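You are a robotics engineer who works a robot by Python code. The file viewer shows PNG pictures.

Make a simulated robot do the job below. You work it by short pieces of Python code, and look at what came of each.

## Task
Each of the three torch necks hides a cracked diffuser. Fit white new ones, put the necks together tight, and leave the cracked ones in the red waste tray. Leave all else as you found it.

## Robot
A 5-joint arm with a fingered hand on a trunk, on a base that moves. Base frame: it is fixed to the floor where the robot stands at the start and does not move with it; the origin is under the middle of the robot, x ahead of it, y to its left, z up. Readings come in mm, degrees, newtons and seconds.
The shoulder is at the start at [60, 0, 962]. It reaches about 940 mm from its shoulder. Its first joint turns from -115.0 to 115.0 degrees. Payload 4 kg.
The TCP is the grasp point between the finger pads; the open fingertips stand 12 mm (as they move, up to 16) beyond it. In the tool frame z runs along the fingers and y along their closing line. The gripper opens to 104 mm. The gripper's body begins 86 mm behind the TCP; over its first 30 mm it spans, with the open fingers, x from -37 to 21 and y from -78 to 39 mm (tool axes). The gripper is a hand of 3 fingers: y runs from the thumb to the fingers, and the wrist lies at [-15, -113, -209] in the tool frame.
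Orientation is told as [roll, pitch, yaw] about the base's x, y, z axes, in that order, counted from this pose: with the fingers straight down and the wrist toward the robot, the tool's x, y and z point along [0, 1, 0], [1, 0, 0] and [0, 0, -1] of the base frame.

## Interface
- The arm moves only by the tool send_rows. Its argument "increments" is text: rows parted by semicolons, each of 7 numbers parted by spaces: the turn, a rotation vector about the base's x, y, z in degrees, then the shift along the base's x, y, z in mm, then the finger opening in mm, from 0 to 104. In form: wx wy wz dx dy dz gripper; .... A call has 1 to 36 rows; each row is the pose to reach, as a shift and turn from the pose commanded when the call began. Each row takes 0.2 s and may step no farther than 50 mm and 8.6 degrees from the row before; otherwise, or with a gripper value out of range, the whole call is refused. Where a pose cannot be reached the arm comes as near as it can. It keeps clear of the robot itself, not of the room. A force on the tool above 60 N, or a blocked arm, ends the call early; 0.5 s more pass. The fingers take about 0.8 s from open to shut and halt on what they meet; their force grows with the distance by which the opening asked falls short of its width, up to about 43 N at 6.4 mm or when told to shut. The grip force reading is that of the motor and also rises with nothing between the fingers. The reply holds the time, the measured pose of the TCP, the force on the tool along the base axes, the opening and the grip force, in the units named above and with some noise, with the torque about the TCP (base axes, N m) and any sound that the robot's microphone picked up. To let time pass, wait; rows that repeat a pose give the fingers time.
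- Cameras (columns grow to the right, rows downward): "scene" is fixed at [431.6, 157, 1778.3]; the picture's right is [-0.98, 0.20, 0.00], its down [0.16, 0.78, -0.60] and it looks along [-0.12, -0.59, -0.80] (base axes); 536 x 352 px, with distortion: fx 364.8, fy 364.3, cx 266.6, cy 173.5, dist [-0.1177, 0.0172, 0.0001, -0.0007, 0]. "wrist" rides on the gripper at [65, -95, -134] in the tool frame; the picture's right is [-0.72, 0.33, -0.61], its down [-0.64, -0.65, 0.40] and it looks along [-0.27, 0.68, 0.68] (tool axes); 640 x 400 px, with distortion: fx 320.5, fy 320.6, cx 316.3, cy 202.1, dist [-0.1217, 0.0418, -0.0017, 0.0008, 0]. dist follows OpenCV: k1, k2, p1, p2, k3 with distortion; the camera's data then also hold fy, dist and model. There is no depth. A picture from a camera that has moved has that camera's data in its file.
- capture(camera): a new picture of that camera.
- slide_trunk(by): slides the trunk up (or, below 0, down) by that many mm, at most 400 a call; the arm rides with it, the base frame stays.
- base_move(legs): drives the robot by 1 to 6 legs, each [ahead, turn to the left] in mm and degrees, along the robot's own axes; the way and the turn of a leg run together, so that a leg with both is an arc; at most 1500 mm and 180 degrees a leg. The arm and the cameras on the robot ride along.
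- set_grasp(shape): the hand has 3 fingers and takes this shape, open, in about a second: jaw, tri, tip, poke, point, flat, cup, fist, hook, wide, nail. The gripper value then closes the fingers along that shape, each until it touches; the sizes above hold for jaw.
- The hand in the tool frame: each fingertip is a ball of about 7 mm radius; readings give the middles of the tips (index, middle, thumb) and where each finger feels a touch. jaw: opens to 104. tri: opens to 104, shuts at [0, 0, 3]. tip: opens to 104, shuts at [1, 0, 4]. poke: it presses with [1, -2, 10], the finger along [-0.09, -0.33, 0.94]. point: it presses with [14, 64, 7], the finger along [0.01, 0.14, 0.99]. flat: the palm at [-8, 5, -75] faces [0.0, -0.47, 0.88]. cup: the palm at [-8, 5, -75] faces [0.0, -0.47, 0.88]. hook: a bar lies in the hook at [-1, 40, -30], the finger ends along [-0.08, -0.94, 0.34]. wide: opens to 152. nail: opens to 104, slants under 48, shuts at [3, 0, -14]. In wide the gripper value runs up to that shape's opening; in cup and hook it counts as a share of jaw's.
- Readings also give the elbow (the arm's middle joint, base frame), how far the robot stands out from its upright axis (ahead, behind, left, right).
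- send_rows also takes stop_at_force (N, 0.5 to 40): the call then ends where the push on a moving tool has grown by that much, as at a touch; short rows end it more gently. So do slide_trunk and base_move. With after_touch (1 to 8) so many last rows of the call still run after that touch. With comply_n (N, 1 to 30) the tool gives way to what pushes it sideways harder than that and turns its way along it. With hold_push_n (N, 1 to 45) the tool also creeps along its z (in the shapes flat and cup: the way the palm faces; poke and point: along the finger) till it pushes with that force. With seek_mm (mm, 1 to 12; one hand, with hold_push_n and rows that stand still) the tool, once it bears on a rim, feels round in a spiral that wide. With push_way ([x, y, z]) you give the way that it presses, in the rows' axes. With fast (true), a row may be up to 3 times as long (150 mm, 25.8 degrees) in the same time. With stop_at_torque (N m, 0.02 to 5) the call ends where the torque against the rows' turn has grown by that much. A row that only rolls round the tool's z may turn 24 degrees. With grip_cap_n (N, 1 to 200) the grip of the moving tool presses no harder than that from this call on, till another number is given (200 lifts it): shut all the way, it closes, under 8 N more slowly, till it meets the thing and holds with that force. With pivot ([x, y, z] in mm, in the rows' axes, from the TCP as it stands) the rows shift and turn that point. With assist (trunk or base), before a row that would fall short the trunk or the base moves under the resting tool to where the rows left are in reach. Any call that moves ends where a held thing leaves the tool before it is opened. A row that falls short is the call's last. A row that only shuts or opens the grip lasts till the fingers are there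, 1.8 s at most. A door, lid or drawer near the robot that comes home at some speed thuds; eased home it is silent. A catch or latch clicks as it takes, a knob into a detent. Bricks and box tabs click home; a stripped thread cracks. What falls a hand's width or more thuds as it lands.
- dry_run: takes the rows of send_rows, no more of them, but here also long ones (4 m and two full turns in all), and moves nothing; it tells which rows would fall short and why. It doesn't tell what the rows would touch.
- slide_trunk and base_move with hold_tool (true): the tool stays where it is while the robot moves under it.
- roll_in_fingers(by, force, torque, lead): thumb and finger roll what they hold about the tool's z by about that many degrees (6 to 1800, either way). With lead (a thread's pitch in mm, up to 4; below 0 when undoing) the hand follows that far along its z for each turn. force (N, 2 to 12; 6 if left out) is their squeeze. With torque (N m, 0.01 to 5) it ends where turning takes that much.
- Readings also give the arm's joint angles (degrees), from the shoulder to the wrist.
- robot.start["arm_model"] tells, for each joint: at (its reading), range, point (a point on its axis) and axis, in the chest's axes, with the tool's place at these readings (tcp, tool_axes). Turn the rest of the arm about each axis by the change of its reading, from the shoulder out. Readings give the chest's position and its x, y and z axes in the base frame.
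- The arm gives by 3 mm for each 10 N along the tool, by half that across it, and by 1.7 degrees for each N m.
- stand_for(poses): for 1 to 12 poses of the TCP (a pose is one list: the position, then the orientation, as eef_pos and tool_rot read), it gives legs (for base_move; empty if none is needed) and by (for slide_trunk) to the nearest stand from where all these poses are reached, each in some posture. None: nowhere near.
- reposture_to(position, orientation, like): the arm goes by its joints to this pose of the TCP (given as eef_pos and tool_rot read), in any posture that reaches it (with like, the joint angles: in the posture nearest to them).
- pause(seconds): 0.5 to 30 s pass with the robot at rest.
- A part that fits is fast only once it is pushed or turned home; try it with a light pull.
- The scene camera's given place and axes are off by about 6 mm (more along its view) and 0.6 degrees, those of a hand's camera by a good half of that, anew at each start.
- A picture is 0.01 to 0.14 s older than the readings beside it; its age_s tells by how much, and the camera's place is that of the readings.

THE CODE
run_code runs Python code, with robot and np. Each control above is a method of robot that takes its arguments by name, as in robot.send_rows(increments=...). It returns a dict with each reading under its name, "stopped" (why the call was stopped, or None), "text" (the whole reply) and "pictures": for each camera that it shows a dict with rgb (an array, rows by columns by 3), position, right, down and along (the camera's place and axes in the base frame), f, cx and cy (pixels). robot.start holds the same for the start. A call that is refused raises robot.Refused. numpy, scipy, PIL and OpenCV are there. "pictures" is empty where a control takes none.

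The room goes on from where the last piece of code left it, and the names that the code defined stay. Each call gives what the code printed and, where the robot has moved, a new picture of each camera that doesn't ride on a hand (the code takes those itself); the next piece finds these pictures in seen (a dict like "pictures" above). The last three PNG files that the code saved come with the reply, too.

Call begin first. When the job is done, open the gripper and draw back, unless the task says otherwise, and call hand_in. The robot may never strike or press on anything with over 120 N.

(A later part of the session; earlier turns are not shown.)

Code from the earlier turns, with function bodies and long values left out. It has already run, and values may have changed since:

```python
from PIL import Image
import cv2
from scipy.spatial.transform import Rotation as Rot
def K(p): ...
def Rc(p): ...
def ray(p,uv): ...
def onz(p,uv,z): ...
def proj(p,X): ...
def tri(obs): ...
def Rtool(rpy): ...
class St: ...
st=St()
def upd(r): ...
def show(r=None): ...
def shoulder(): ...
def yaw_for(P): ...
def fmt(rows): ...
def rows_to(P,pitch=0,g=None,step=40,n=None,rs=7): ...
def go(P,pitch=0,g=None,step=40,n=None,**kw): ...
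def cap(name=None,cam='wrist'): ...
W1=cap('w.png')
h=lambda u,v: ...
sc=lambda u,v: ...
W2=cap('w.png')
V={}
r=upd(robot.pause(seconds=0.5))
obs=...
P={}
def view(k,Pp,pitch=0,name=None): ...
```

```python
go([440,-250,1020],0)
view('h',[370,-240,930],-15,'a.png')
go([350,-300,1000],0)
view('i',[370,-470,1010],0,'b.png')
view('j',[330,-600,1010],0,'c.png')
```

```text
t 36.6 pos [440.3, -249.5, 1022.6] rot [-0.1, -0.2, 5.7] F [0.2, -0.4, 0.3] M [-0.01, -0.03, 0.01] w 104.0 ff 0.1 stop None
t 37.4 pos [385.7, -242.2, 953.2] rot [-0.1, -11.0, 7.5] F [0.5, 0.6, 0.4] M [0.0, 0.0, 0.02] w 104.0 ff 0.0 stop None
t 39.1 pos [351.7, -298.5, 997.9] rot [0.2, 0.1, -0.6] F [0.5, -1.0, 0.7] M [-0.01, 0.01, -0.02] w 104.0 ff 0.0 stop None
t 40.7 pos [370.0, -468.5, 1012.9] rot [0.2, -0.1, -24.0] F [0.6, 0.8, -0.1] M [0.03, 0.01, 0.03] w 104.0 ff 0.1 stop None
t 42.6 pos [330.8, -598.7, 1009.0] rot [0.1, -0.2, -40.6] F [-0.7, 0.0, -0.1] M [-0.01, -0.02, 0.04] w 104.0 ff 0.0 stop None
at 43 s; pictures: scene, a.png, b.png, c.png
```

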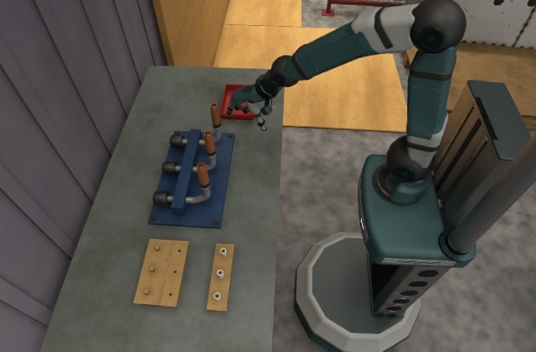

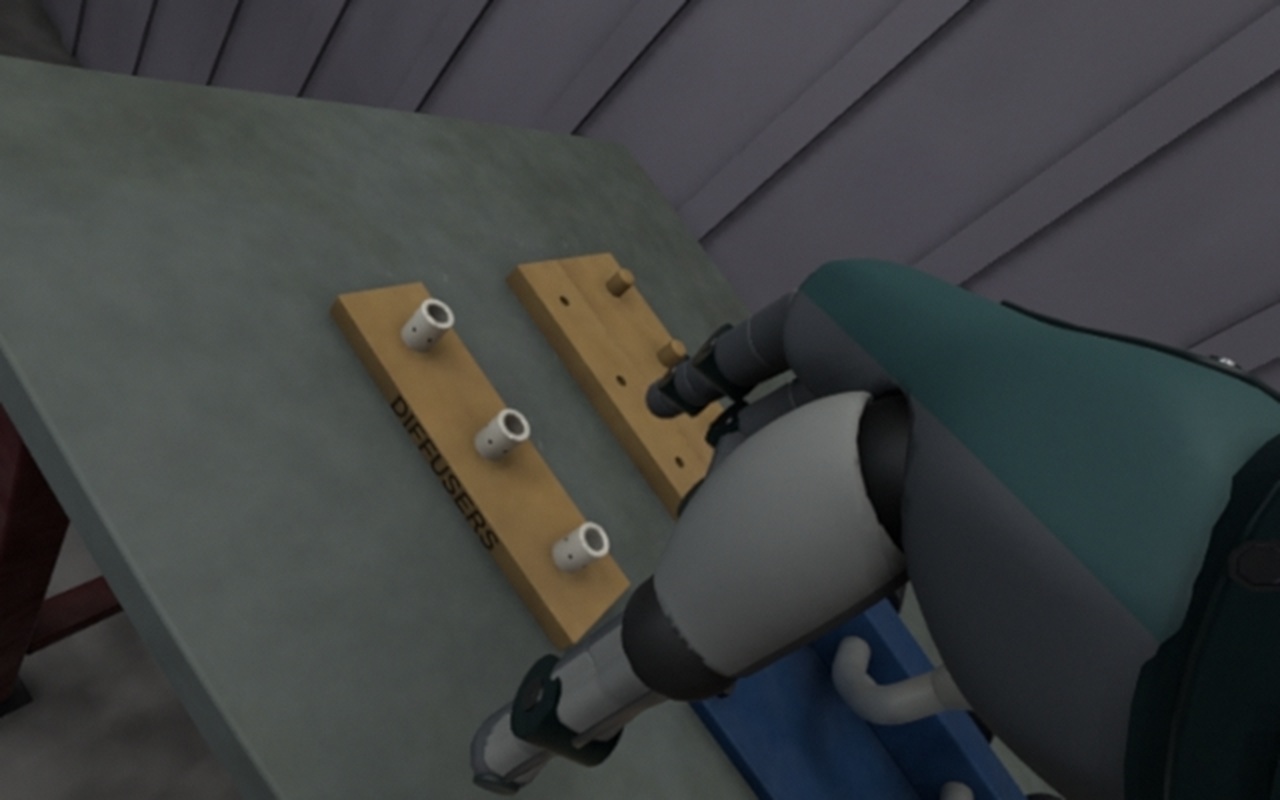

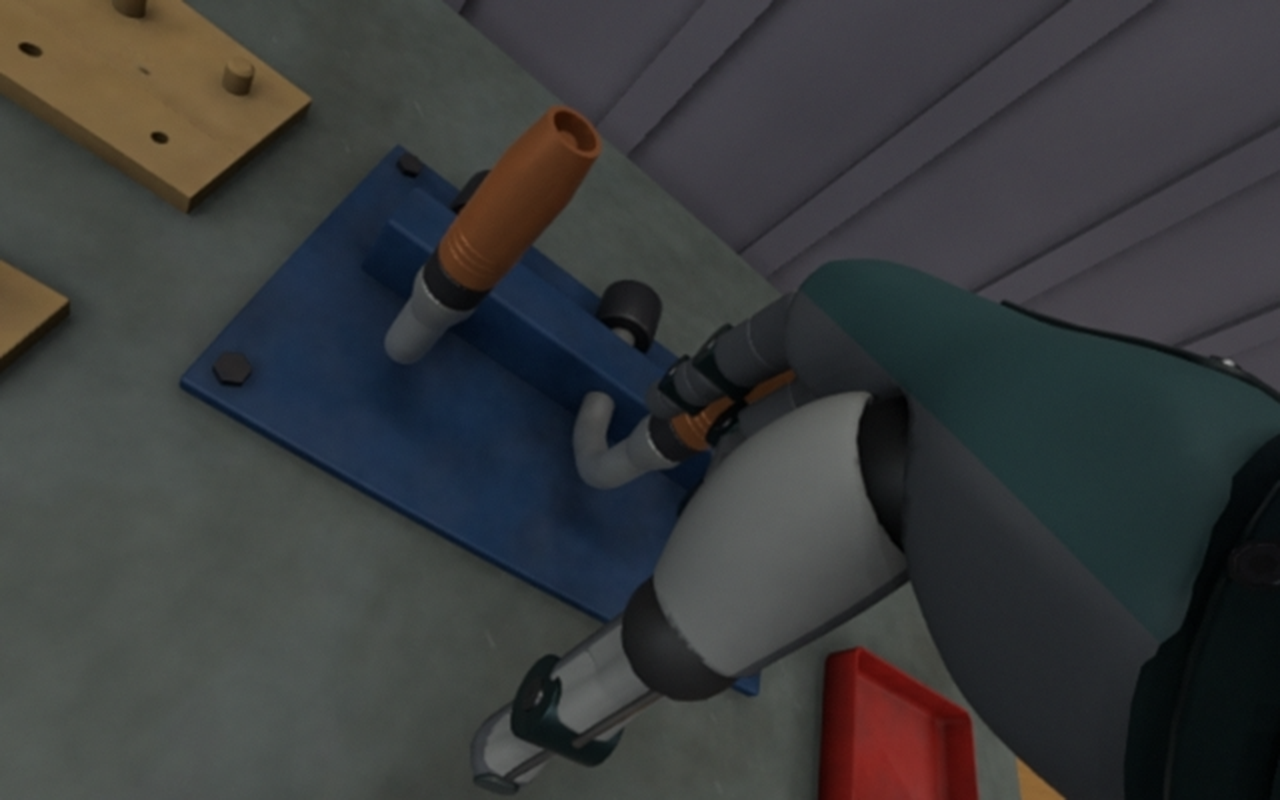

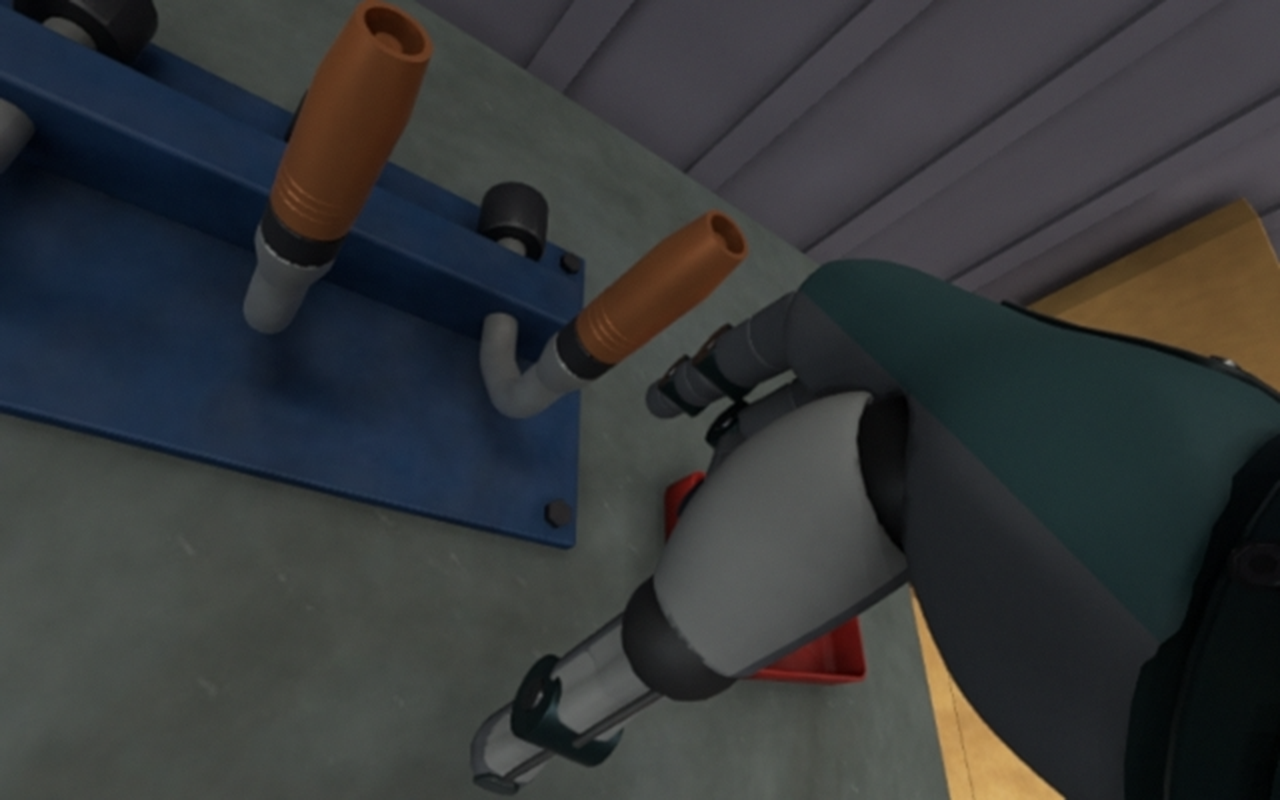

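```python
for i in range(5):
    r=upd(robot.pause(seconds=0.5)); p=cap()
    print(r['eef_pos'],r['tool_rot'],r['joint angles'],p['position'],p['along']*100,r['chest position'],r['force'])
for i in range(3):
    p=cap(); print(p['position'],p['along']*100,p['age_s'])
print(r['text'])
print(robot.capture(camera='wrist')['text'])
```

```text
[329.6, -599.0, 1009.2] [0.0, -0.3, -40.6] [24.8, 3.3, 0.0, 129.1, 0.0, 10.4, -0.1] [ 300.6 -485.7 1142.8] [ 34.66 -65.07 -67.57] [-85.5, -294.8, 1092.3] [0.2, 0.2, -0.6]
[329.6, -599.0, 1009.1] [0.0, -0.3, -40.6] [24.8, 3.3, 0.0, 129.1, 0.0, 10.4, -0.1] [ 300.6 -485.7 1142.8] [ 34.66 -65.07 -67.57] [-85.5, -294.9, 1092.3] [0.4, 0.0, 0.5]
[329.6, -599.0, 1009.1] [0.0, -0.3, -40.6] [24.8, 3.3, 0.0, 129.1, 0.0, 10.4, -0.1] [ 300.6 -485.7 1142.8] [ 34.66 -65.06 -67.57] [-85.5, -294.9, 1092.3] [-0.2, -0.4, -0.3]
[329.6, -599.0, 1009.1] [0.0, -0.3, -40.6] [24.8, 3.3, 0.0, 129.1, 0.0, 10.4, -0.1] [ 300.6 -485.7 1142.8] [ 34.66 -65.07 -67.57] [-85.5, -294.9, 1092.3] [0.4, -0.2, -0.2]
[329.6, -599.0, 1009.1] [0.0, -0.3, -40.6] [24.8, 3.3, 0.0, 129.1, 0.0, 10.4, -0.1] [ 300.6 -485.7 1142.8] [ 34.66 -65.07 -67.57] [-85.5, -294.9, 1092.3] [-0.9, 0.8, 0.2]
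[ 300.6 -485.7 1142.8] [ 34.66 -65.07 -67.57] 0.095
[ 300.6 -485.7 1142.8] [ 34.66 -65.07 -67.57] 0.095
[ 300.6 -485.7 1142.8] [ 34.66 -65.07 -67.57] 0.095
t: 45.7
eef_pos: [329.6, -599.0, 1009.1]
tool_rot: [0.0, -0.3, -40.6]
force: [-0.9, 0.8, 0.2]
mean force: [0.11, 0.04, 0.11]
moment: [0.01, -0.02, 0.0]
grip_width: 104.0
finger_force: 0.0
shape: tip
fingertips: [[-0.4, 58.2, 2.1], [-8.8, -3.8, -47.3], [-0.4, -60.0, 2.7]]
joint angles: [24.8, 3.3, 0.0, 129.1, 0.0, 10.4, -0.1]
elbow: [19.2, -348.6, 1429.8]
trunk travel left (down, up): [-605.0, 385.0]
robot x, y, heading: [-88.3, -297.1, -15.8]
stands out: [547.0, 286.0, 326.0, 326.0]
chest position: [-85.5, -294.9, 1092.3]
chest axes: [[0.9617, -0.2741, 0.0], [0.2741, 0.9617, 0.0], [0.0, 0.0, 1.0]]
taken
at 46 s; pictures: scene
```

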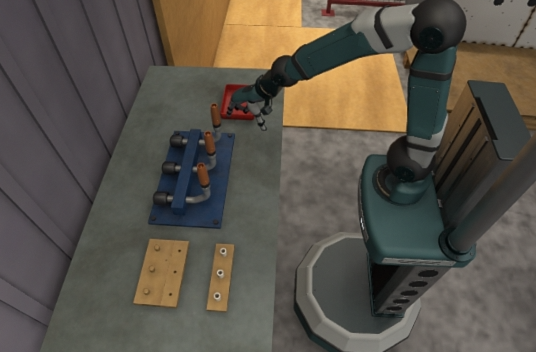

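```python
from scipy.optimize import least_squares, minimize
from scipy.ndimage import map_coordinates, gaussian_filter
obs={
'n1':{'a':(398,370),'i':(576,133)},
'n2':{'a':(596,499),'b':(263,383),'j':(395,32)},
'n3':{'b':(518,468),'j':(728,235)},
'bA':{'a':(192,484),'c':(398,649),'i':(232,367)},
'bB':{'a':(343,293),'c':(550,482),'i':(410,162)},
'bC':{'b':(453,611),'j':(559,513)},
'bD':{'a':(664,510),'b':(487,389),'j':(571,262)},
'h1':{'a':(138.5,297),'c':(390,461),'e':(634,446),'f':(488.5,557),'g':(526,499),'h':(679,462),'i':(159,137.5)},
'h2':{'a':(44,237.5),'c':(332.5,396.5),'e':(575.5,360),'f':(403,447),'g':(453,394.5),'h':(621,381),'i':(30,49)},
'h3':{'c':(275,330.5),'e':(517.5,275),'f':(318.5,334),'g':(378,284),'h':(564,300.5)},
'p1':{'a':(202,232),'c':(451,409),'f':(583,475),'g':(628,427),'i':(240,68)},
'p2':{'a':(118,175),'c':(398,349),'e':(645,319),'f':(508,375),'g':(562,323)},
'p3':{'a':(22,111),'c':(345,287),'e':(593,241),'f':(433,273),'g':(491,213)},
'd1':{'c':(251,572),'e':(505,552),'g':(300,683),'h':(594,540)},
'd2':{'c':(177,493),'e':(426,438),'f':(113,631),'g':(203,562),'h':(514,425)},
'd3':{'c':(103,410),'e':(349,322),'g':(103,433),'h':(437,313)},
}
OB={n:{k:np.array(h(*uv)) for k,uv in o.items()} for n,o in obs.items()}
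def corr(p,c):
    q=dict(p); R=Rc(p); R2=R@Rot.from_rotvec(np.radians(c[:3])).as_matrix()
    q['position']=np.array(p['position'])+R@c[3:6]; q['right'],q['down'],q['along']=R2.T; return q
def BA(OB,c0=np.zeros(6),W=None,extra=None):
    names=list(OB)
    X0=[tri([(corr(V[k],c0),uv) for k,uv in OB[n].items()])[0] for n in names]
    def res(x):
        c=x[:6]; Q={k:corr(V[k],c) for k in V}; out=[c[:3]/0.4*0.3,c[3:]/3*0.3]
        for i,n in enumerate(names):
            w=0.4 if n[0]=='b' else 1
            for k,uv in OB[n].items(): out.append(w*(proj(Q[k],x[6+3*i:9+3*i])-uv))
        if extra: out.append(extra(c))
        return np.concatenate(out)
    s=least_squares(res,np.concatenate([c0]+X0),loss='soft_l1',f_scale=0.5)
    J=s.jac; C=np.linalg.inv(J.T@J)*np.mean(s.fun**2)
    print('c',s.x[:6],'sd',np.sqrt(np.diag(C))[:6],'rms',np.sqrt(np.mean(s.fun**2)))
    P={n:s.x[6+3*i:9+3*i] for i,n in enumerate(names)}
    for n in names: print(n,P[n],{k:tuple(np.round(proj(corr(V[k],s.x[:6]),P[n])-uv,1).tolist()) for k,uv in OB[n].items()})
    return s.x[:6],P
CC,P=BA(OB)
```

```text
c [-0.18  0.32  0.23  5.27  4.33  0.26] sd [0.08 0.06 0.09 1.2  1.19 0.75] rms 0.42061123450335325
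n1 [ 467.1  -433.95 1049.65] {'a': (0.1, 0.1), 'i': (-0.0, -0.0)}
n2 [ 437.08 -536.88 1048.91] {'a': (-2.2, -0.2), 'b': (-0.2, 0.1), 'j': (0.6, -0.0)}
n3 [ 407.55 -642.85 1048.23] {'b': (0.0, 0.0), 'j': (-0.0, -0.0)}
bA [ 459.41 -373.71  867.06] {'a': (-0.2, -0.7), 'c': (0.0, 0.3), 'i': (0.1, 0.3)}
bB [ 629.68 -421.74  869.81] {'a': (-0.4, -0.3), 'c': (0.9, 0.0), 'i': (-0.2, 0.3)}
bC [ 369.61 -689.54  862.8 ] {'b': (0.1, 0.2), 'j': (-0.1, -0.1)}
bD [ 540.93 -736.62  867.38] {'a': (-1.0, -0.4), 'b': (-0.1, 0.3), 'j': (0.8, -0.0)}
h1 [ 567.69 -305.71  865.45] {'a': (-0.3, -0.2), 'c': (-0.1, 0.1), 'e': (0.8, -0.4), 'f': (0.1, 0.3), 'g': (-0.4, -0.3), 'h': (-0.1, 0.1), 'i': (0.4, 0.2)}
h2 [ 583.8  -248.11  866.01] {'a': (-0.3, 0.0), 'c': (-0.1, -0.0), 'e': (1.0, -0.1), 'f': (-0.0, 0.1), 'g': (-0.4, -0.2), 'h': (-0.1, -0.4), 'i': (0.4, 0.3)}
h3 [ 600.51 -190.5   865.65] {'c': (0.1, 0.0), 'e': (1.1, 0.0), 'f': (0.0, 0.2), 'g': (-0.3, -0.3), 'h': (-0.2, 0.1)}
p1 [ 624.69 -321.84  878.85] {'a': (-0.5, -0.3), 'c': (0.6, 0.4), 'f': (0.3, 0.3), 'g': (0.1, -0.5), 'i': (-0.3, 0.2)}
p2 [ 642.05 -264.47  877.53] {'a': (-0.1, 0.1), 'c': (0.6, -0.1), 'e': (0.5, -0.0), 'f': (-0.2, 0.5), 'g': (-0.3, -0.5)}
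p3 [ 658.52 -206.41  878.1 ] {'a': (-0.0, -0.2), 'c': (0.5, -0.3), 'e': (0.0, -0.1), 'f': (-0.4, 0.4), 'g': (0.0, 0.1)}
d1 [ 452.11 -273.04  883.39] {'c': (0.0, 0.0), 'e': (1.5, 0.3), 'g': (-0.2, -0.1), 'h': (-0.5, -0.2)}
d2 [ 468.6  -215.3   882.57] {'c': (-0.0, -0.1), 'e': (0.9, -0.1), 'f': (0.2, 0.1), 'g': (-0.3, 0.1), 'h': (-1.4, 0.0)}
d3 [ 485.11 -157.9   883.45] {'c': (0.2, 0.3), 'e': (1.8, 0.2), 'g': (-0.4, -0.3), 'h': (-0.3, -0.0)}
at 46 s; pictures: none, as the robot has not moved
```

```python
def grip(g,n=1,**kw):
    st.g=g; r=upd(robot.send_rows(increments=fmt([[0,0,0,0,0,0,g]]*n),**kw)); return r
def wait(s=0.5): return upd(robot.pause(seconds=s))
def t2b(x,r=None):
    r=r or st.r; return np.array(r['eef_pos'])+Rtool(r['tool_rot'])@np.array(x,float)
def crop(p,c,half=50,z=8,marks=(),circles=(),gain=1.0):
    c=np.round(np.array(c)).astype(int)
    M=np.array([[z,0,-(c[0]-half)*z],[0,z,-(c[1]-half)*z]],float)
    im=cv2.warpAffine(p['rgb'],M,(2*half*z,2*half*z),flags=cv2.INTER_CUBIC)
    im=np.clip(im.astype(float)*gain,0,255).astype(np.uint8)
    for uv,col in marks:
        q=M@np.array([uv[0],uv[1],1]); cv2.drawMarker(im,(int(round(q[0])),int(round(q[1]))),col,cv2.MARKER_CROSS,10,1)
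    for pts,col in circles:
        q=(M@np.c_[pts,np.ones(len(pts))].T).T
        for a in q: cv2.circle(im,(int(round(a[0])),int(round(a[1]))),1,col,-1)
    return im
def sph(p,X,R,n=36):
    d=X-p['position']; d/=np.linalg.norm(d); a=np.cross(d,[0,0,1.]);a/=np.linalg.norm(a);b=np.cross(d,a)
    t=np.linspace(0,2*np.pi,n,endpoint=False); return proj(p,X+R*(np.outer(np.cos(t),a)+np.outer(np.sin(t),b)))
def circ(p,X,R,n=36):
    t=np.linspace(0,2*np.pi,n,endpoint=False); return proj(p,np.array(X)+R*np.c_[np.cos(t),np.sin(t),0*t])
go([300,-540,1010]); FT={}
ims=[]
for g in [60,30,8]:
    grip(g); r=wait(); p=cap(); p['r']=r; FT[g]=p; print(r['grip_width'],r['fingertips'])
    cs=[]
    for i in (0,2):
        X=t2b(r['fingertips'][i]); cs+= [(sph(p,X,7),(255,0,0)),(sph(corr(p,CC),X,7),(0,255,0))]
    ims.append(crop(p,proj(p,r['eef_pos']),half=70,z=6,circles=cs,gain=1.8))
for i,n in enumerate('abc'): Image.fromarray(ims[i]).save(n+'.png')
```

```text
t 46.6 pos [299.9, -541.5, 1009.6] rot [-0.1, 0.1, -37.1] F [0.2, -0.1, -0.2] M [0.01, 0.04, 0.0] w 104.0 ff 0.0 stop None
58.1 [[-0.3, 36.8, 4.0], [-8.8, -3.8, -47.3], [-0.2, -38.0, 3.3]]
30.3 [[-0.1, 21.7, 4.6], [-8.8, -3.8, -47.3], [-0.6, -23.1, 2.7]]
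9.7 [[0.9, 11.6, 3.8], [-9.6, -3.9, -47.0], [-0.5, -12.7, 2.6]]
at 52 s; pictures: scene, a.png, b.png, c.png
```

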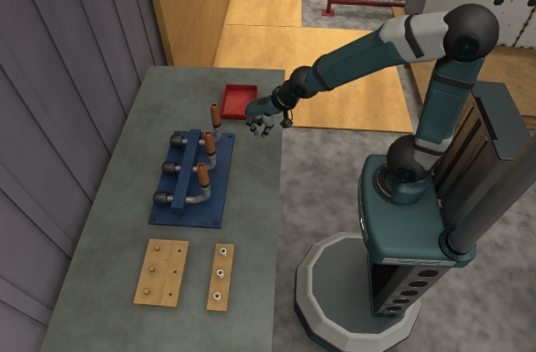

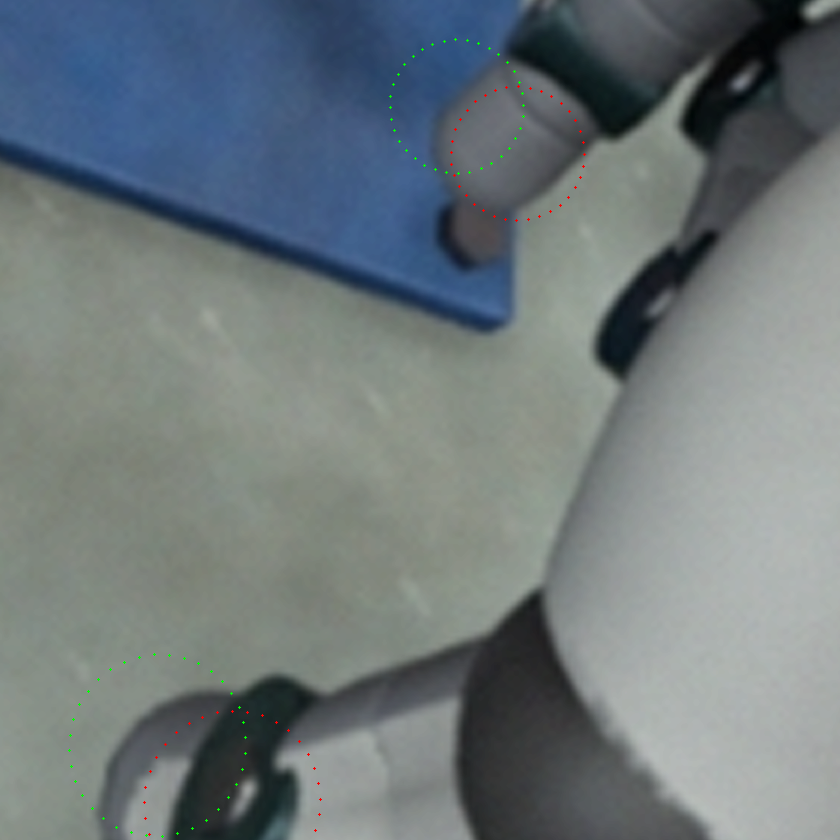

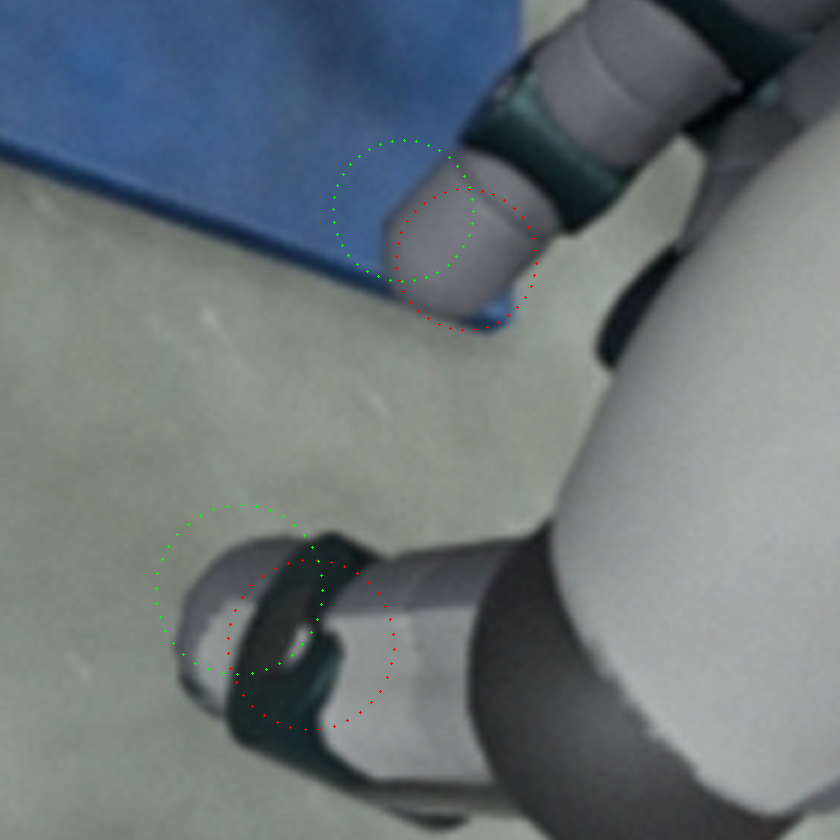

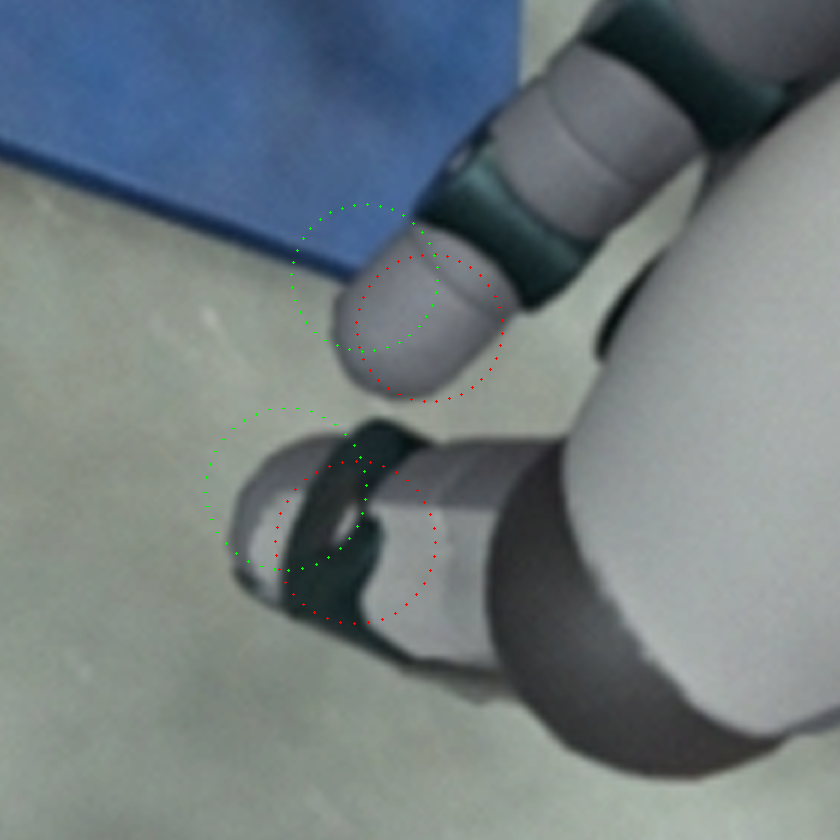

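```python
AX=np.array([0,0.602,0.7986]);AX/=np.linalg.norm(AX)
WR=np.array([-15,-113,-209.])
def Rfor(Pp,pitch=0,roll=0):
    y=yaw_for(Pp)
    for i in range(8):
        R=Rtool([0,pitch,y])@Rot.from_rotvec(AX*np.radians(roll)).as_matrix()
        w=np.array(Pp)+R@WR-shoulder(); y=np.degrees(np.arctan2(w[1],w[0]))
    return R
st.pitch=0;st.roll=0
def rows_to(P,pitch=0,g=None,step=40,n=None,roll=0):
    P0=np.array(st.r['eef_pos'],float); Ra=Rtool(st.r['tool_rot']); P=np.array(P,float)
    g=st.g if g is None else g
    ang=np.degrees(Rot.from_matrix(Rfor(P,pitch,roll)@Ra.T).magnitude())
    n=n or int(max(1,np.ceil(np.linalg.norm(P-P0)/step),np.ceil(ang/5.5)))
    rows=[]
    for i in range(1,n+1):
        s=i/n; Q=P0+(P-P0)*s
        R=Rfor(Q,st.pitch+(pitch-st.pitch)*s,st.roll+(roll-st.roll)*s)
        rows.append(list(Rot.from_matrix(R@Ra.T).as_rotvec(degrees=True))+list(Q-P0)+[g])
    return rows
def extra_text(r):
    skip=('t:','eef_pos','tool_rot','force:','moment','grip_width','finger_force','shape','fingertips:','joint angles','elbow','trunk travel','robot x','stands out','chest','joints allow')
    return [l for l in r['text'].split('\n') if not l.startswith(skip)]
def show(r=None):
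    r=r or st.r
    print('t',r['t'],'pos',r['eef_pos'],'rot',r['tool_rot'],'F',r['force'],'M',r['moment'],'w',r['grip_width'],'ff',r['finger_force'],*extra_text(r))
def go(P,pitch=0,g=None,step=40,n=None,roll=0,quiet=False,**kw):
    rows=rows_to(P,pitch,g,step,n,roll)
    if g is not None: st.g=g
    r=upd(robot.send_rows(increments=fmt(rows),**kw)); st.pitch=pitch; st.roll=roll
    if not quiet or r['stopped']: show(r)
    return r
def view(k,Pp,pitch=0,name=None,roll=0):
    go(Pp,pitch,roll=roll,quiet=True); wait(1.0); show(); V[k]=cap(name); V[k]['r']=st.r; return V[k]
grip(104)
go([330,-400,1100]); 
L=[([460,-270,1100],0,0),([500,-270,1040],0,30),([520,-250,1040],0,-30),([560,-230,1050],20,-25),([560,-290,1080],25,25),([600,-230,1000],35,0),([480,-210,980],0,0),([470,-280,960],0,0),([530,-170,1000],0,40),([520,-270,990],10,-45),([440,-220,1000],-12,0),([560,-260,950],0,0)]
for i,(Pp,pi,ro) in enumerate(L): view('k%d'%i,Pp,pi,roll=ro)
go([520,-260,1100])
mos=np.vstack([np.hstack([V['k%d'%(3*j+i)]['rgb'] for i in range(3)]) for j in range(4)])
Image.fromarray(mos).save('a.png')
```

```text
t 58.7 pos [325.0, -437.8, 1078.1] rot [0.0, -0.1, -22.2] F [-0.2, -0.7, 0.5] M [-0.01, 0.0, -0.03] w 98.5 ff 0.0 out of reach, approached as far as the arm can: row 4 (row 4: joint 2 at its end (1 is at the shoulder); short by 12.0 mm and 1.0 degrees)
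t 61.5 pos [459.3, -269.7, 1097.9] rot [-0.1, 0.0, 3.3] F [0.2, -0.1, -0.3] M [0.02, 0.01, -0.02] w 98.5 ff 0.2 mean force: [-0.13, 0.13, -0.19]
t 64.1 pos [499.5, -270.1, 1038.9] rot [17.4, 4.0, -22.4] F [-0.4, 0.1, -0.4] M [-0.01, 0.02, -0.01] w 98.5 ff 0.0 mean force: [0.01, 0.03, 0.02]
t 67.9 pos [522.6, -248.8, 1041.4] rot [-17.2, 3.9, 30.4] F [-0.5, 0.9, 0.4] M [-0.01, -0.03, 0.04] w 98.5 ff 0.0 mean force: [0.49, 0.0, 0.21]
t 70.2 pos [557.7, -231.1, 1048.7] rot [-7.7, 20.9, 29.3] F [0.5, -0.3, -0.6] M [0.01, -0.01, -0.01] w 98.5 ff 0.1 mean force: [-0.1, 0.17, 0.07]
t 73.7 pos [560.6, -290.2, 1080.8] rot [5.6, 26.1, -22.7] F [-0.3, -0.6, 0.7] M [-0.01, -0.02, -0.06] w 98.5 ff 0.0 mean force: [-0.03, -0.14, -0.03]
t 76.5 pos [600.0, -227.7, 999.3] rot [0.0, 34.9, 5.9] F [0.6, -0.2, 0.4] M [0.03, -0.01, 0.01] w 98.5 ff 0.1 mean force: [-0.02, -0.28, 0.15]
t 79.3 pos [479.6, -210.0, 982.6] rot [0.1, 0.0, 9.4] F [-0.2, 0.4, 0.1] M [-0.01, -0.02, 0.03] w 98.5 ff 0.0 mean force: [0.16, -0.07, -0.11]
t 81.7 pos [471.6, -282.9, 960.8] rot [-0.2, 0.2, 1.9] F [-0.1, -0.3, -0.2] M [0.01, -0.02, -0.02] w 98.5 ff 0.0 mean force: [-0.13, -0.16, 0.0]
t 85.2 pos [529.5, -169.2, 998.8] rot [23.0, 6.4, -20.0] F [0.8, 0.1, 0.5] M [0.01, 0.03, -0.04] w 98.5 ff 0.2 mean force: [0.08, -0.11, -0.24]
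t 89.6 pos [519.4, -268.8, 989.0] rot [-19.5, 16.3, 41.9] F [0.0, 0.1, 0.3] M [0.05, 0.03, 0.0] w 98.5 ff 0.1 mean force: [-0.04, 0.19, 0.2]
t 93.0 pos [439.5, -220.5, 1000.3] rot [0.0, -12.2, 9.1] F [0.3, -0.1, -0.2] M [0.01, 0.03, 0.0] w 98.5 ff 0.0 mean force: [0.14, -0.01, -0.09]
t 95.2 pos [557.5, -261.2, 949.7] rot [-0.1, -0.1, 3.6] F [1.1, -0.5, -0.5] M [-0.04, -0.02, 0.01] w 98.5 ff 0.1 mean force: [-0.3, -0.24, 0.0]
t 96.4 pos [522.4, -258.4, 1100.4] rot [0.1, 0.0, 3.7] F [0.8, -0.9, 0.4] M [0.03, 0.04, 0.0] w 98.5 ff 0.1
at 96 s; pictures: scene, a.png
```

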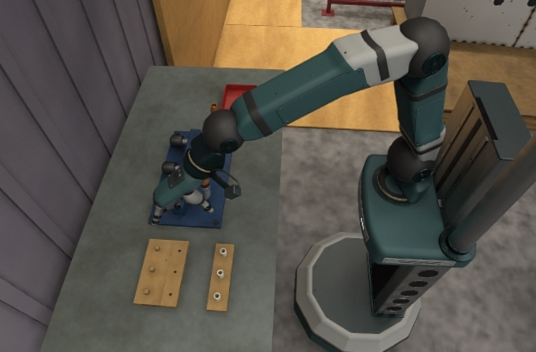

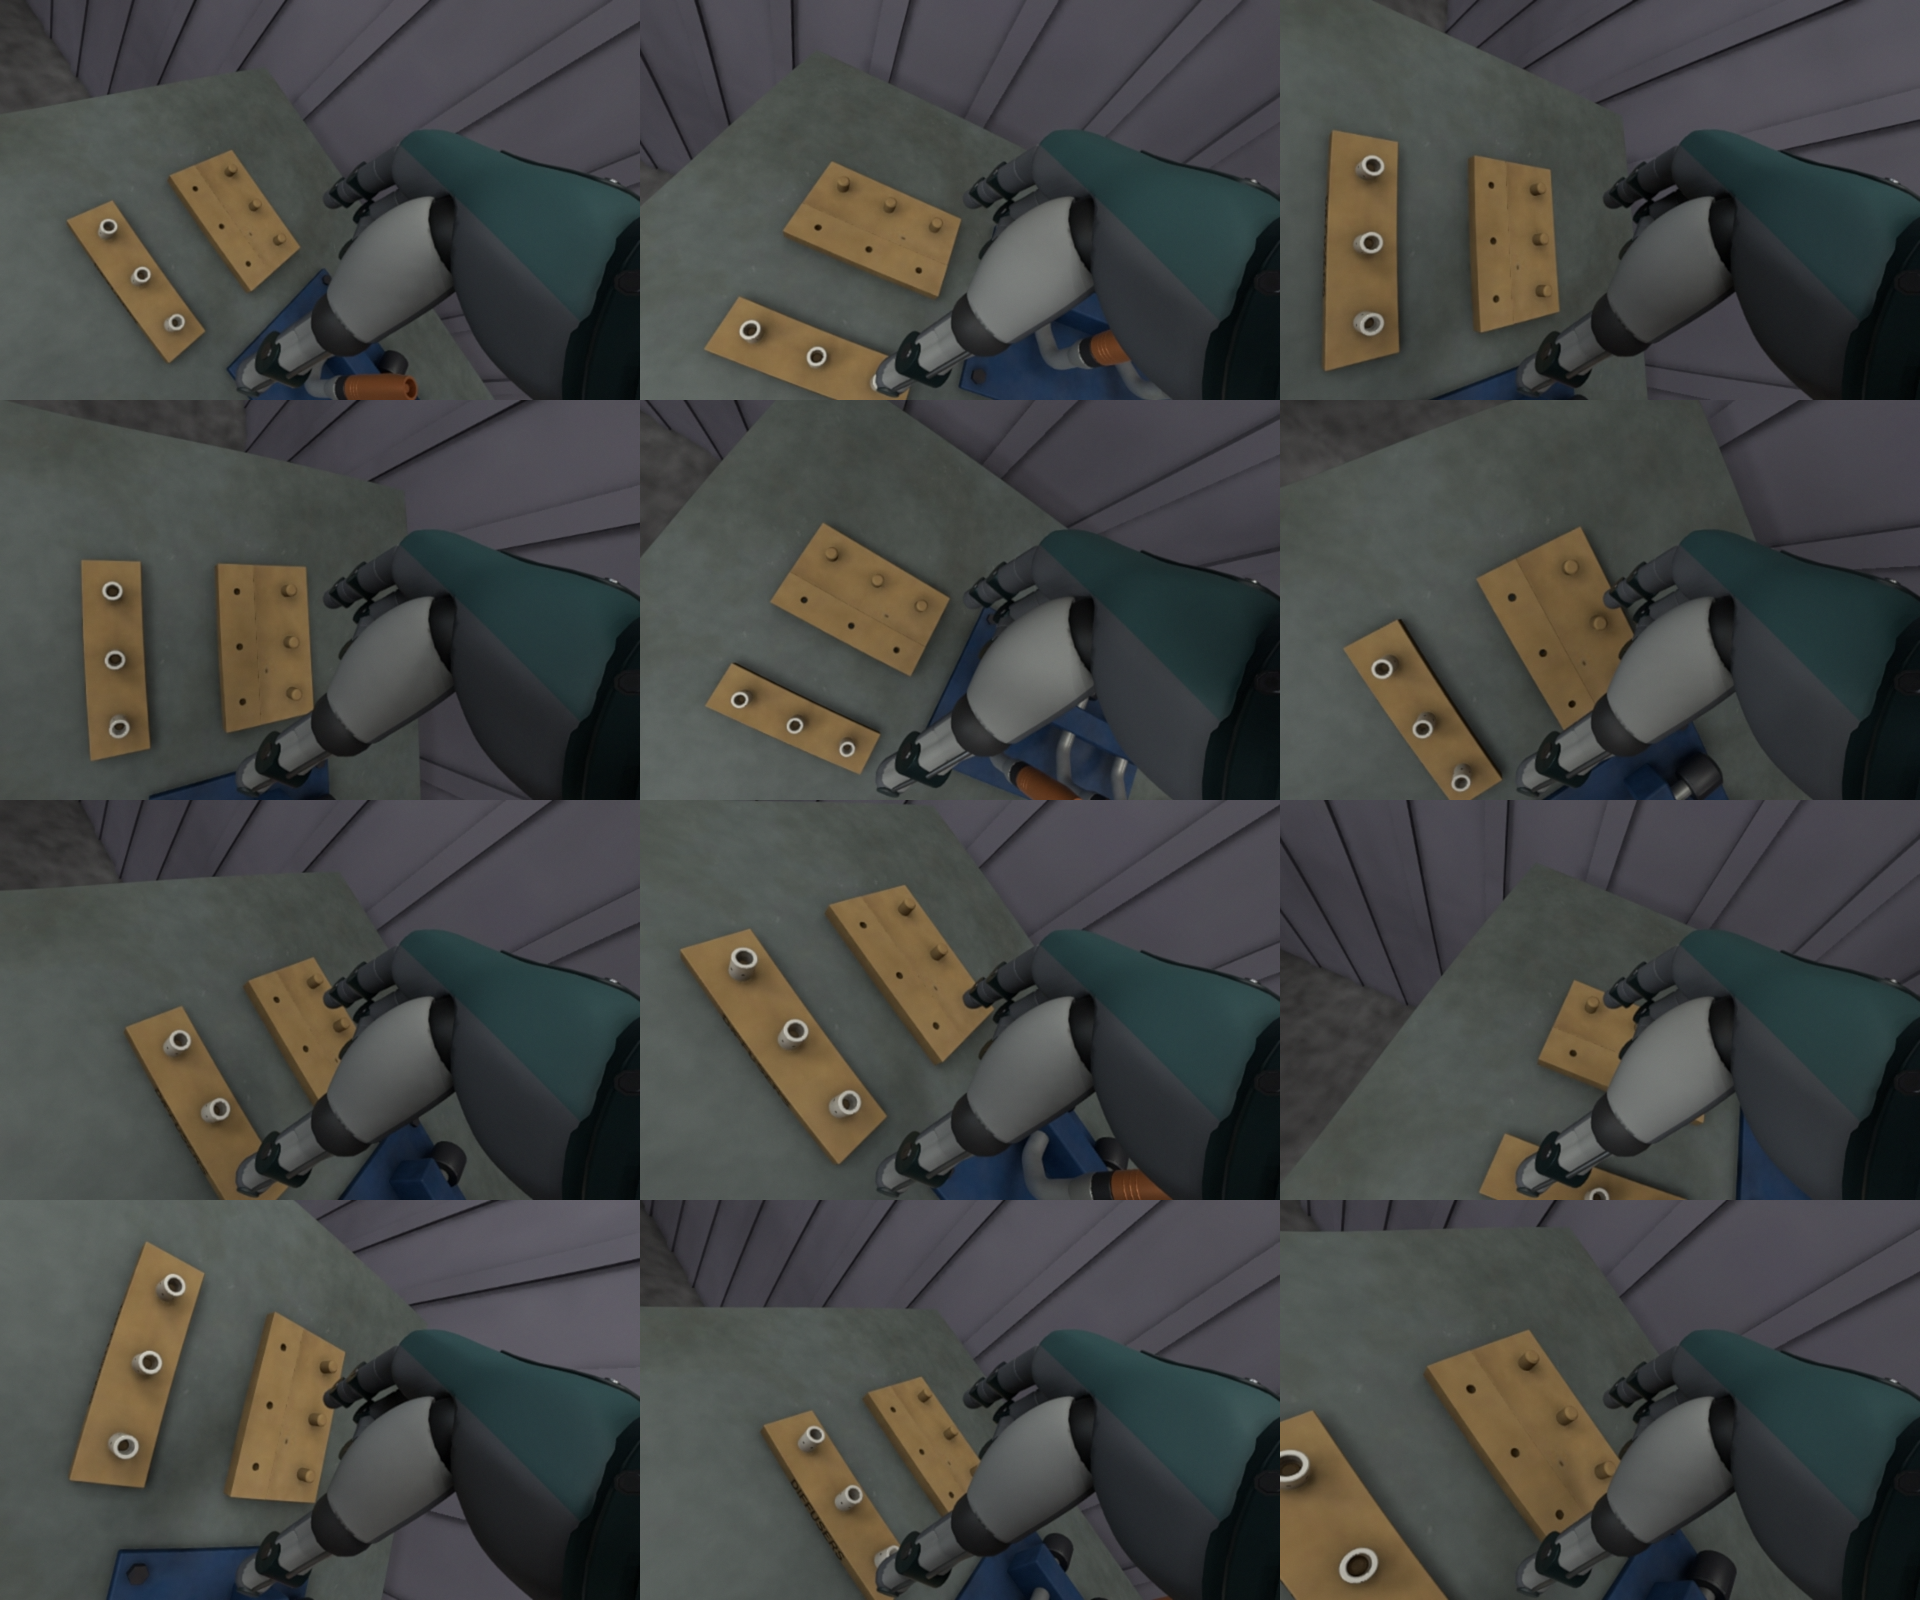

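```python
def gray(p,s=0.5,w=(1/3,1/3,1/3)): return gaussian_filter(p['rgb'].astype(float)@np.array(w),s)
def fitring(p,X,radii,search=6,G=None,arc=None):
    # radii: list of (r,sign); sign=+1 if brighter outside
    G=gray(p) if G is None else G
    t=np.linspace(0,2*np.pi,48,endpoint=False) if arc is None else arc
    U=np.c_[np.cos(t),np.sin(t),0*t]; X=np.array(X,float)
    c=proj(p,X); J=np.array([proj(p,X+[1,0,0])-c,proj(p,X+[0,1,0])-c]).T
    dr=0.6/np.sqrt(abs(np.linalg.det(J)))
    base=[(proj(p,X+(r+dr)*U),proj(p,X+(r-dr)*U),s) for r,s in radii]
    def sc(d):
        v=0
        for a,b,s in base:
            e=s*(map_coordinates(G,(a+d)[:,::-1].T,order=1,mode='nearest')-map_coordinates(G,(b+d)[:,::-1].T,order=1,mode='nearest'))
            v+=np.mean(np.sign(e)*np.sqrt(abs(e)+1)-np.sign(e))
        return -v
    g=np.arange(-search,search+.1,1.0)
    d0=min(((i,j) for i in g for j in g),key=lambda d:sc(np.array(d)))
    s=minimize(sc,np.array(d0),method='Nelder-Mead',options=dict(xatol=0.01,fatol=1e-4,initial_simplex=np.array(d0)+np.array([[0,0],[.5,0],[0,.5]])))
    return c+s.x,-s.fun
# find radii
for n,k,sg in [('h2','k11',[1]),('h2','k5',[1]),('d2','k11',[1,-1]),('d2','k7',[1,-1]),('p3','k5',[-1])]:
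    p=corr(V[k],CC)
    if n[0]=='d':
        uv,_=fitring(p,P[n],[(5.8,1),(8.2,-1)])
    elif n[0]=='h': uv,_=fitring(p,P[n],[(3.3,1)])
    else: uv,_=fitring(p,P[n],[(5.5,-1)])
    X=onz(p,uv,P[n][2]); G=gray(p,0.3)
    rr=np.arange(1,11,0.5)
    print(n,k,[int(np.median(map_coordinates(G,circ(p,X,r)[:,::-1].T,order=1))) for r in rr])
print(rr)
```

```text
h2 k11 [24, 24, 22, 24, 32, 51, 69, 84, 90, 90, 90, 90, 90, 90, 91, 91, 90, 90, 91, 91]
h2 k5 [20, 20, 19, 22, 32, 47, 62, 76, 81, 84, 84, 83, 83, 83, 83, 83, 83, 83, 82, 82]
d2 k11 [39, 39, 36, 34, 30, 24, 22, 23, 58, 116, 160, 170, 170, 155, 111, 76, 74, 76, 78, 80]
d2 k7 [38, 38, 41, 43, 44, 43, 45, 55, 82, 123, 159, 176, 175, 160, 130, 104, 92, 90, 90, 90]
p3 k5 [87, 87, 87, 88, 88, 88, 87, 86, 85, 83, 78, 70, 64, 62, 63, 67, 70, 73, 75, 75]
[ 1.   1.5  2.   2.5  3.   3.5  4.   4.5  5.   5.5  6.   6.5  7.   7.5  8.   8.5  9.   9.5 10.  10.5]
at 96 s; pictures: none, as the robot has not moved
```

```python
RAD={'h':[(3.65,1)],'d':[(5.3,1),(8.05,-1)],'p':[(6,-1)]}
hm=np.zeros((400,640),np.uint8)
cv2.fillPoly(hm,[np.array([(315,195),(350,160),(400,122),(640,170),(640,400),(440,400),(440,320),(370,355),(320,400),(228,400),(228,360),(262,320),(305,295),(335,240),(345,222),(318,215)])],1)
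OB2={}
keys=['k%d'%i for i in range(12)]+list('acdefghi')
for n in ['h1','h2','h3','d1','d2','d3']:
    OB2[n]={}
    for k in keys:
        p=corr(V[k],CC); 
        if (P[n]-p['position'])@p['along']<50: continue
        e=circ(p,P[n],RAD[n[0]][-1][0]+2)
        if e[:,0].min()<2 or e[:,0].max()>637 or e[:,1].min()<2 or e[:,1].max()>397: continue
        if hm[e[:,1].astype(int),e[:,0].astype(int)].any(): continue
        uv,s=fitring(p,P[n],RAD[n[0]],search=5)
        if s>2: OB2[n][k]=uv
CC2,P2=BA(OB2)
```

```text
c [-0.05  0.26 -0.23  1.28 -0.38 -2.08] sd [0.09 0.07 0.07 0.51 0.62 0.61] rms 0.6146912547772543
h1 [ 568.35 -299.1   866.06] {'k0': (0.4, 0.1), 'k1': (0.8, 0.2), 'k2': (0.5, 0.6), 'k3': (0.3, -0.5), 'k4': (0.0, 0.1), 'k7': (-0.1, -0.7), 'k9': (-1.5, -0.3), 'a': (-0.4, -0.1), 'c': (-0.2, -0.1), 'd': (-0.0, 0.1), 'e': (1.1, 0.0), 'f': (-0.1, -0.1), 'g': (-0.5, -0.2), 'i': (0.2, 0.5)}
h2 [ 584.6  -241.15  865.67] {'k0': (0.6, -0.0), 'k1': (0.9, 0.2), 'k2': (0.6, 0.5), 'k3': (0.3, -0.5), 'k4': (0.2, -0.3), 'k5': (-0.4, 1.1), 'k6': (-0.2, -0.3), 'k7': (0.1, -0.7), 'k9': (-1.4, -0.3), 'k10': (-0.8, -0.7), 'k11': (0.2, 1.5), 'a': (-0.6, -0.3), 'c': (-0.1, -0.2), 'd': (0.0, 0.1), 'e': (1.3, 0.1), 'f': (-0.2, -0.4), 'g': (-0.4, -0.3), 'h': (-0.2, 0.4), 'i': (0.3, 0.5)}
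h3 [ 600.68 -183.21  865.32] {'k0': (0.4, 0.2), 'k1': (0.9, 0.1), 'k2': (0.5, 0.4), 'k3': (0.5, -0.5), 'k4': (0.1, -0.4), 'k5': (-0.3, 1.2), 'k6': (-0.4, -0.2), 'k7': (0.2, -0.6), 'k8': (0.4, -0.5), 'k9': (-1.4, -0.1), 'k10': (-1.1, -0.5), 'k11': (0.0, 1.5), 'c': (-0.2, -0.2), 'd': (-0.2, 0.1), 'e': (1.2, 0.4), 'f': (-0.4, -0.3), 'g': (-0.3, -0.4), 'h': (-0.3, 0.4)}
d1 [ 452.48 -267.06  883.31] {'k0': (0.4, 0.4), 'k2': (0.5, 0.7), 'k3': (0.4, -0.7), 'k4': (-0.2, -0.2), 'k5': (-0.4, 1.0), 'k7': (-0.1, -1.3), 'c': (-0.3, 0.1), 'd': (-0.2, 0.2), 'e': (1.4, 0.1), 'g': (-0.3, -0.2), 'h': (-0.5, 0.9)}
d2 [ 468.69 -209.12  883.02] {'k0': (0.4, 0.2), 'k1': (1.2, -0.0), 'k2': (0.6, 0.6), 'k3': (0.6, -0.8), 'k4': (-0.1, -0.4), 'k5': (-0.2, 1.1), 'k6': (-0.3, -0.1), 'k7': (0.3, -1.2), 'k10': (-1.1, -0.7), 'k11': (0.1, 2.3), 'c': (-0.3, -0.1), 'd': (-0.2, 0.1), 'e': (1.5, 0.2), 'f': (-0.3, -0.1), 'g': (-0.3, -0.4), 'h': (-0.6, 0.8)}
d3 [ 484.56 -151.2   883.15] {'k0': (0.3, 0.2), 'k1': (1.3, 0.3), 'k2': (0.4, 0.5), 'k3': (0.4, -0.7), 'k4': (0.1, -0.4), 'k5': (-0.4, 1.4), 'k6': (-0.3, 0.1), 'k7': (0.7, -1.2), 'k10': (-1.3, -0.5), 'c': (-0.6, -0.1), 'd': (-0.2, 0.1), 'e': (1.5, 0.5), 'g': (-0.6, -0.2), 'h': (-0.5, 0.6)}
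at 96 s; pictures: none, as the robot has not moved
```

```python
def projfast(pos,R,p,X):
    Y=(np.atleast_2d(X)-pos)@R; x=Y[:,0]/Y[:,2]; y=Y[:,1]/Y[:,2]; r2=x*x+y*y; k1,k2,p1,p2,k3=p['dist']
    f=1+k1*r2+k2*r2*r2; xd=x*f+2*p1*x*y+p2*(r2+2*x*x); yd=y*f+p1*(r2+2*y*y)+2*p2*x*y
    return np.c_[p['f']*xd+p['cx'],p['fy']*yd+p['cy']]
def BA2(OB,c0,P0,st_=0.6,sr=0.08,sp=0.12,extra=None,verbose=True):
    names=list(OB); ks=sorted({k for n in names for k in OB[n]})
    Rk={k:Rc(V[k]) for k in ks}
    idx={k:[i for i,n in enumerate(names) if k in OB[n]] for k in ks}
    uv={k:np.array([OB[names[i]][k] for i in idx[k]]) for k in ks}
    N=len(names)
    def res(x):
        c=x[:6]; X=x[6:6+3*N].reshape(-1,3); E=x[6+3*N:].reshape(-1,6)
        out=[c[:3]/0.35,c[3:]/3]; Rcc=Rot.from_rotvec(np.radians(c[:3])).as_matrix()
        for j,k in enumerate(ks):
            p=V[k]; pos=p['position']+Rk[k]@c[3:]; dR=Rot.from_rotvec(np.radians(E[j,3:])).as_matrix()
            pos=p['tcp']+dR@(pos-p['tcp'])+E[j,:3]
            out+= [((projfast(pos,dR@Rk[k]@Rcc,p,X[idx[k]])-uv[k])/sp).ravel(),E[j,:3]/st_,E[j,3:]/sr]
        if extra: out.append(extra(c))
        return np.concatenate(out)
    s=least_squares(res,np.concatenate([c0]+[P0[n] for n in names]+[np.zeros(6*len(ks))]))
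    C=np.linalg.inv(s.jac.T@s.jac); sd=np.sqrt(np.diag(C))
    print('c',s.x[:6],'sd',sd[:6],'cost',2*s.cost,len(s.fun)-len(s.x))
    Pn={n:s.x[6+3*i:9+3*i] for i,n in enumerate(names)}
    E=dict(zip(ks,s.x[6+3*N:].reshape(-1,6)))
    if verbose:
        for i,n in enumerate(names): print(n,Pn[n],sd[6+3*i:9+3*i])
        for k in ks: print(k,E[k],V[k]['tcp'])
    return s.x[:6],Pn,E
CC2,P2,E=BA2(OB2,CC2,P2)
for g,p in FT.items():
    r=p['r']
    print(g,[ (proj(corr(p,CC2),t2b(r['fingertips'][i],r))-proj(p,t2b(r['fingertips'][i],r))) for i in (0,2)])
```

```text
c [ 0.06  0.14 -0.25  1.68 -0.35 -0.98] sd [0.09 0.08 0.08 0.58 0.64 0.75] cost 59.18151313703966 166
h1 [ 569.28 -298.56  865.52] [0.48 0.44 0.65]
h2 [ 585.19 -240.61  865.35] [0.46 0.44 0.64]
h3 [ 601.03 -182.75  865.38] [0.48 0.46 0.65]
d1 [ 453.41 -266.74  883.31] [0.47 0.44 0.63]
d2 [ 469.36 -208.9   883.16] [0.46 0.44 0.62]
d3 [ 485.23 -151.05  883.16] [0.47 0.46 0.62]
a [-0.03  0.28  0.15  0.03 -0.01  0.03] [ 381.1 -468.7 1150.5]
c [-0.05  0.11  0.31  0.02  0.01  0.01] [ 439.6 -331.7 1149.6]
d [-0.06 -0.07 -0.03 -0.02  0.02 -0.03] [ 439.9 -259.5 1121.6]
e [ 0.93 -0.96  0.09 -0.08 -0.06 -0.04] [ 420.4 -258.9  989.8]
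f [-0.05  0.57  0.2   0.02  0.    0.06] [ 541.2 -291.8  978.1]
g [0.19 0.55 0.11 0.05 0.01 0.05] [ 559.4 -289.7  999.6]
h [-0.61 -0.23 -0.23  0.02  0.   -0.04] [ 385.1 -242.8  951.3]
i [-0.12 -0.03 -0.12 -0.01  0.01  0.01] [ 370.2 -470.5 1012.8]
k0 [-0.04 -0.39  0.45 -0.04 -0.02 -0.02] [ 459.3 -269.7 1097.9]
k1 [-0.04 -0.55 -0.36 -0.03  0.02 -0.02] [ 499.5 -270.1 1038.9]
k10 [ 0.02  0.89 -0.37 -0.    0.03  0.07] [ 439.5 -220.5 1000.3]
k11 [-0.89 -0.43 -0.15 -0.02  0.02 -0.01] [ 557.5 -261.2  949.7]
k2 [ 0.22 -0.54  0.54 -0.04 -0.04 -0.02] [ 522.6 -248.8 1041.4]
k3 [ 0.74  0.25  0.33  0.02 -0.04 -0.01] [ 557.7 -231.1 1048.7]
k4 [ 0.08  0.24  0.06 -0.   -0.02 -0.07] [ 560.6 -290.2 1080.8]
k5 [-0.81 -0.43  0.07 -0.01  0.04  0.04] [ 600.  -227.7  999.3]
k6 [-0.08  0.07 -0.07  0.02 -0.01  0.08] [ 479.6 -210.   982.6]
k7 [ 0.96  0.58 -0.29  0.06 -0.01 -0.09] [ 471.6 -282.9  960.8]
k8 [ 0.14 -0.14  0.09 -0.01 -0.01 -0.  ] [ 529.5 -169.2  998.8]
k9 [-0.48  0.24 -0.8   0.01  0.03 -0.02] [ 519.4 -268.8  989. ]
60 [array([-3.56,  0.8 ]), array([-4.56,  0.05])]
30 [array([-3.73,  0.69]), array([-4.36,  0.26])]
8 [array([-3.86,  0.62]), array([-4.21,  0.39])]
at 96 s; pictures: none, as the robot has not moved
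```

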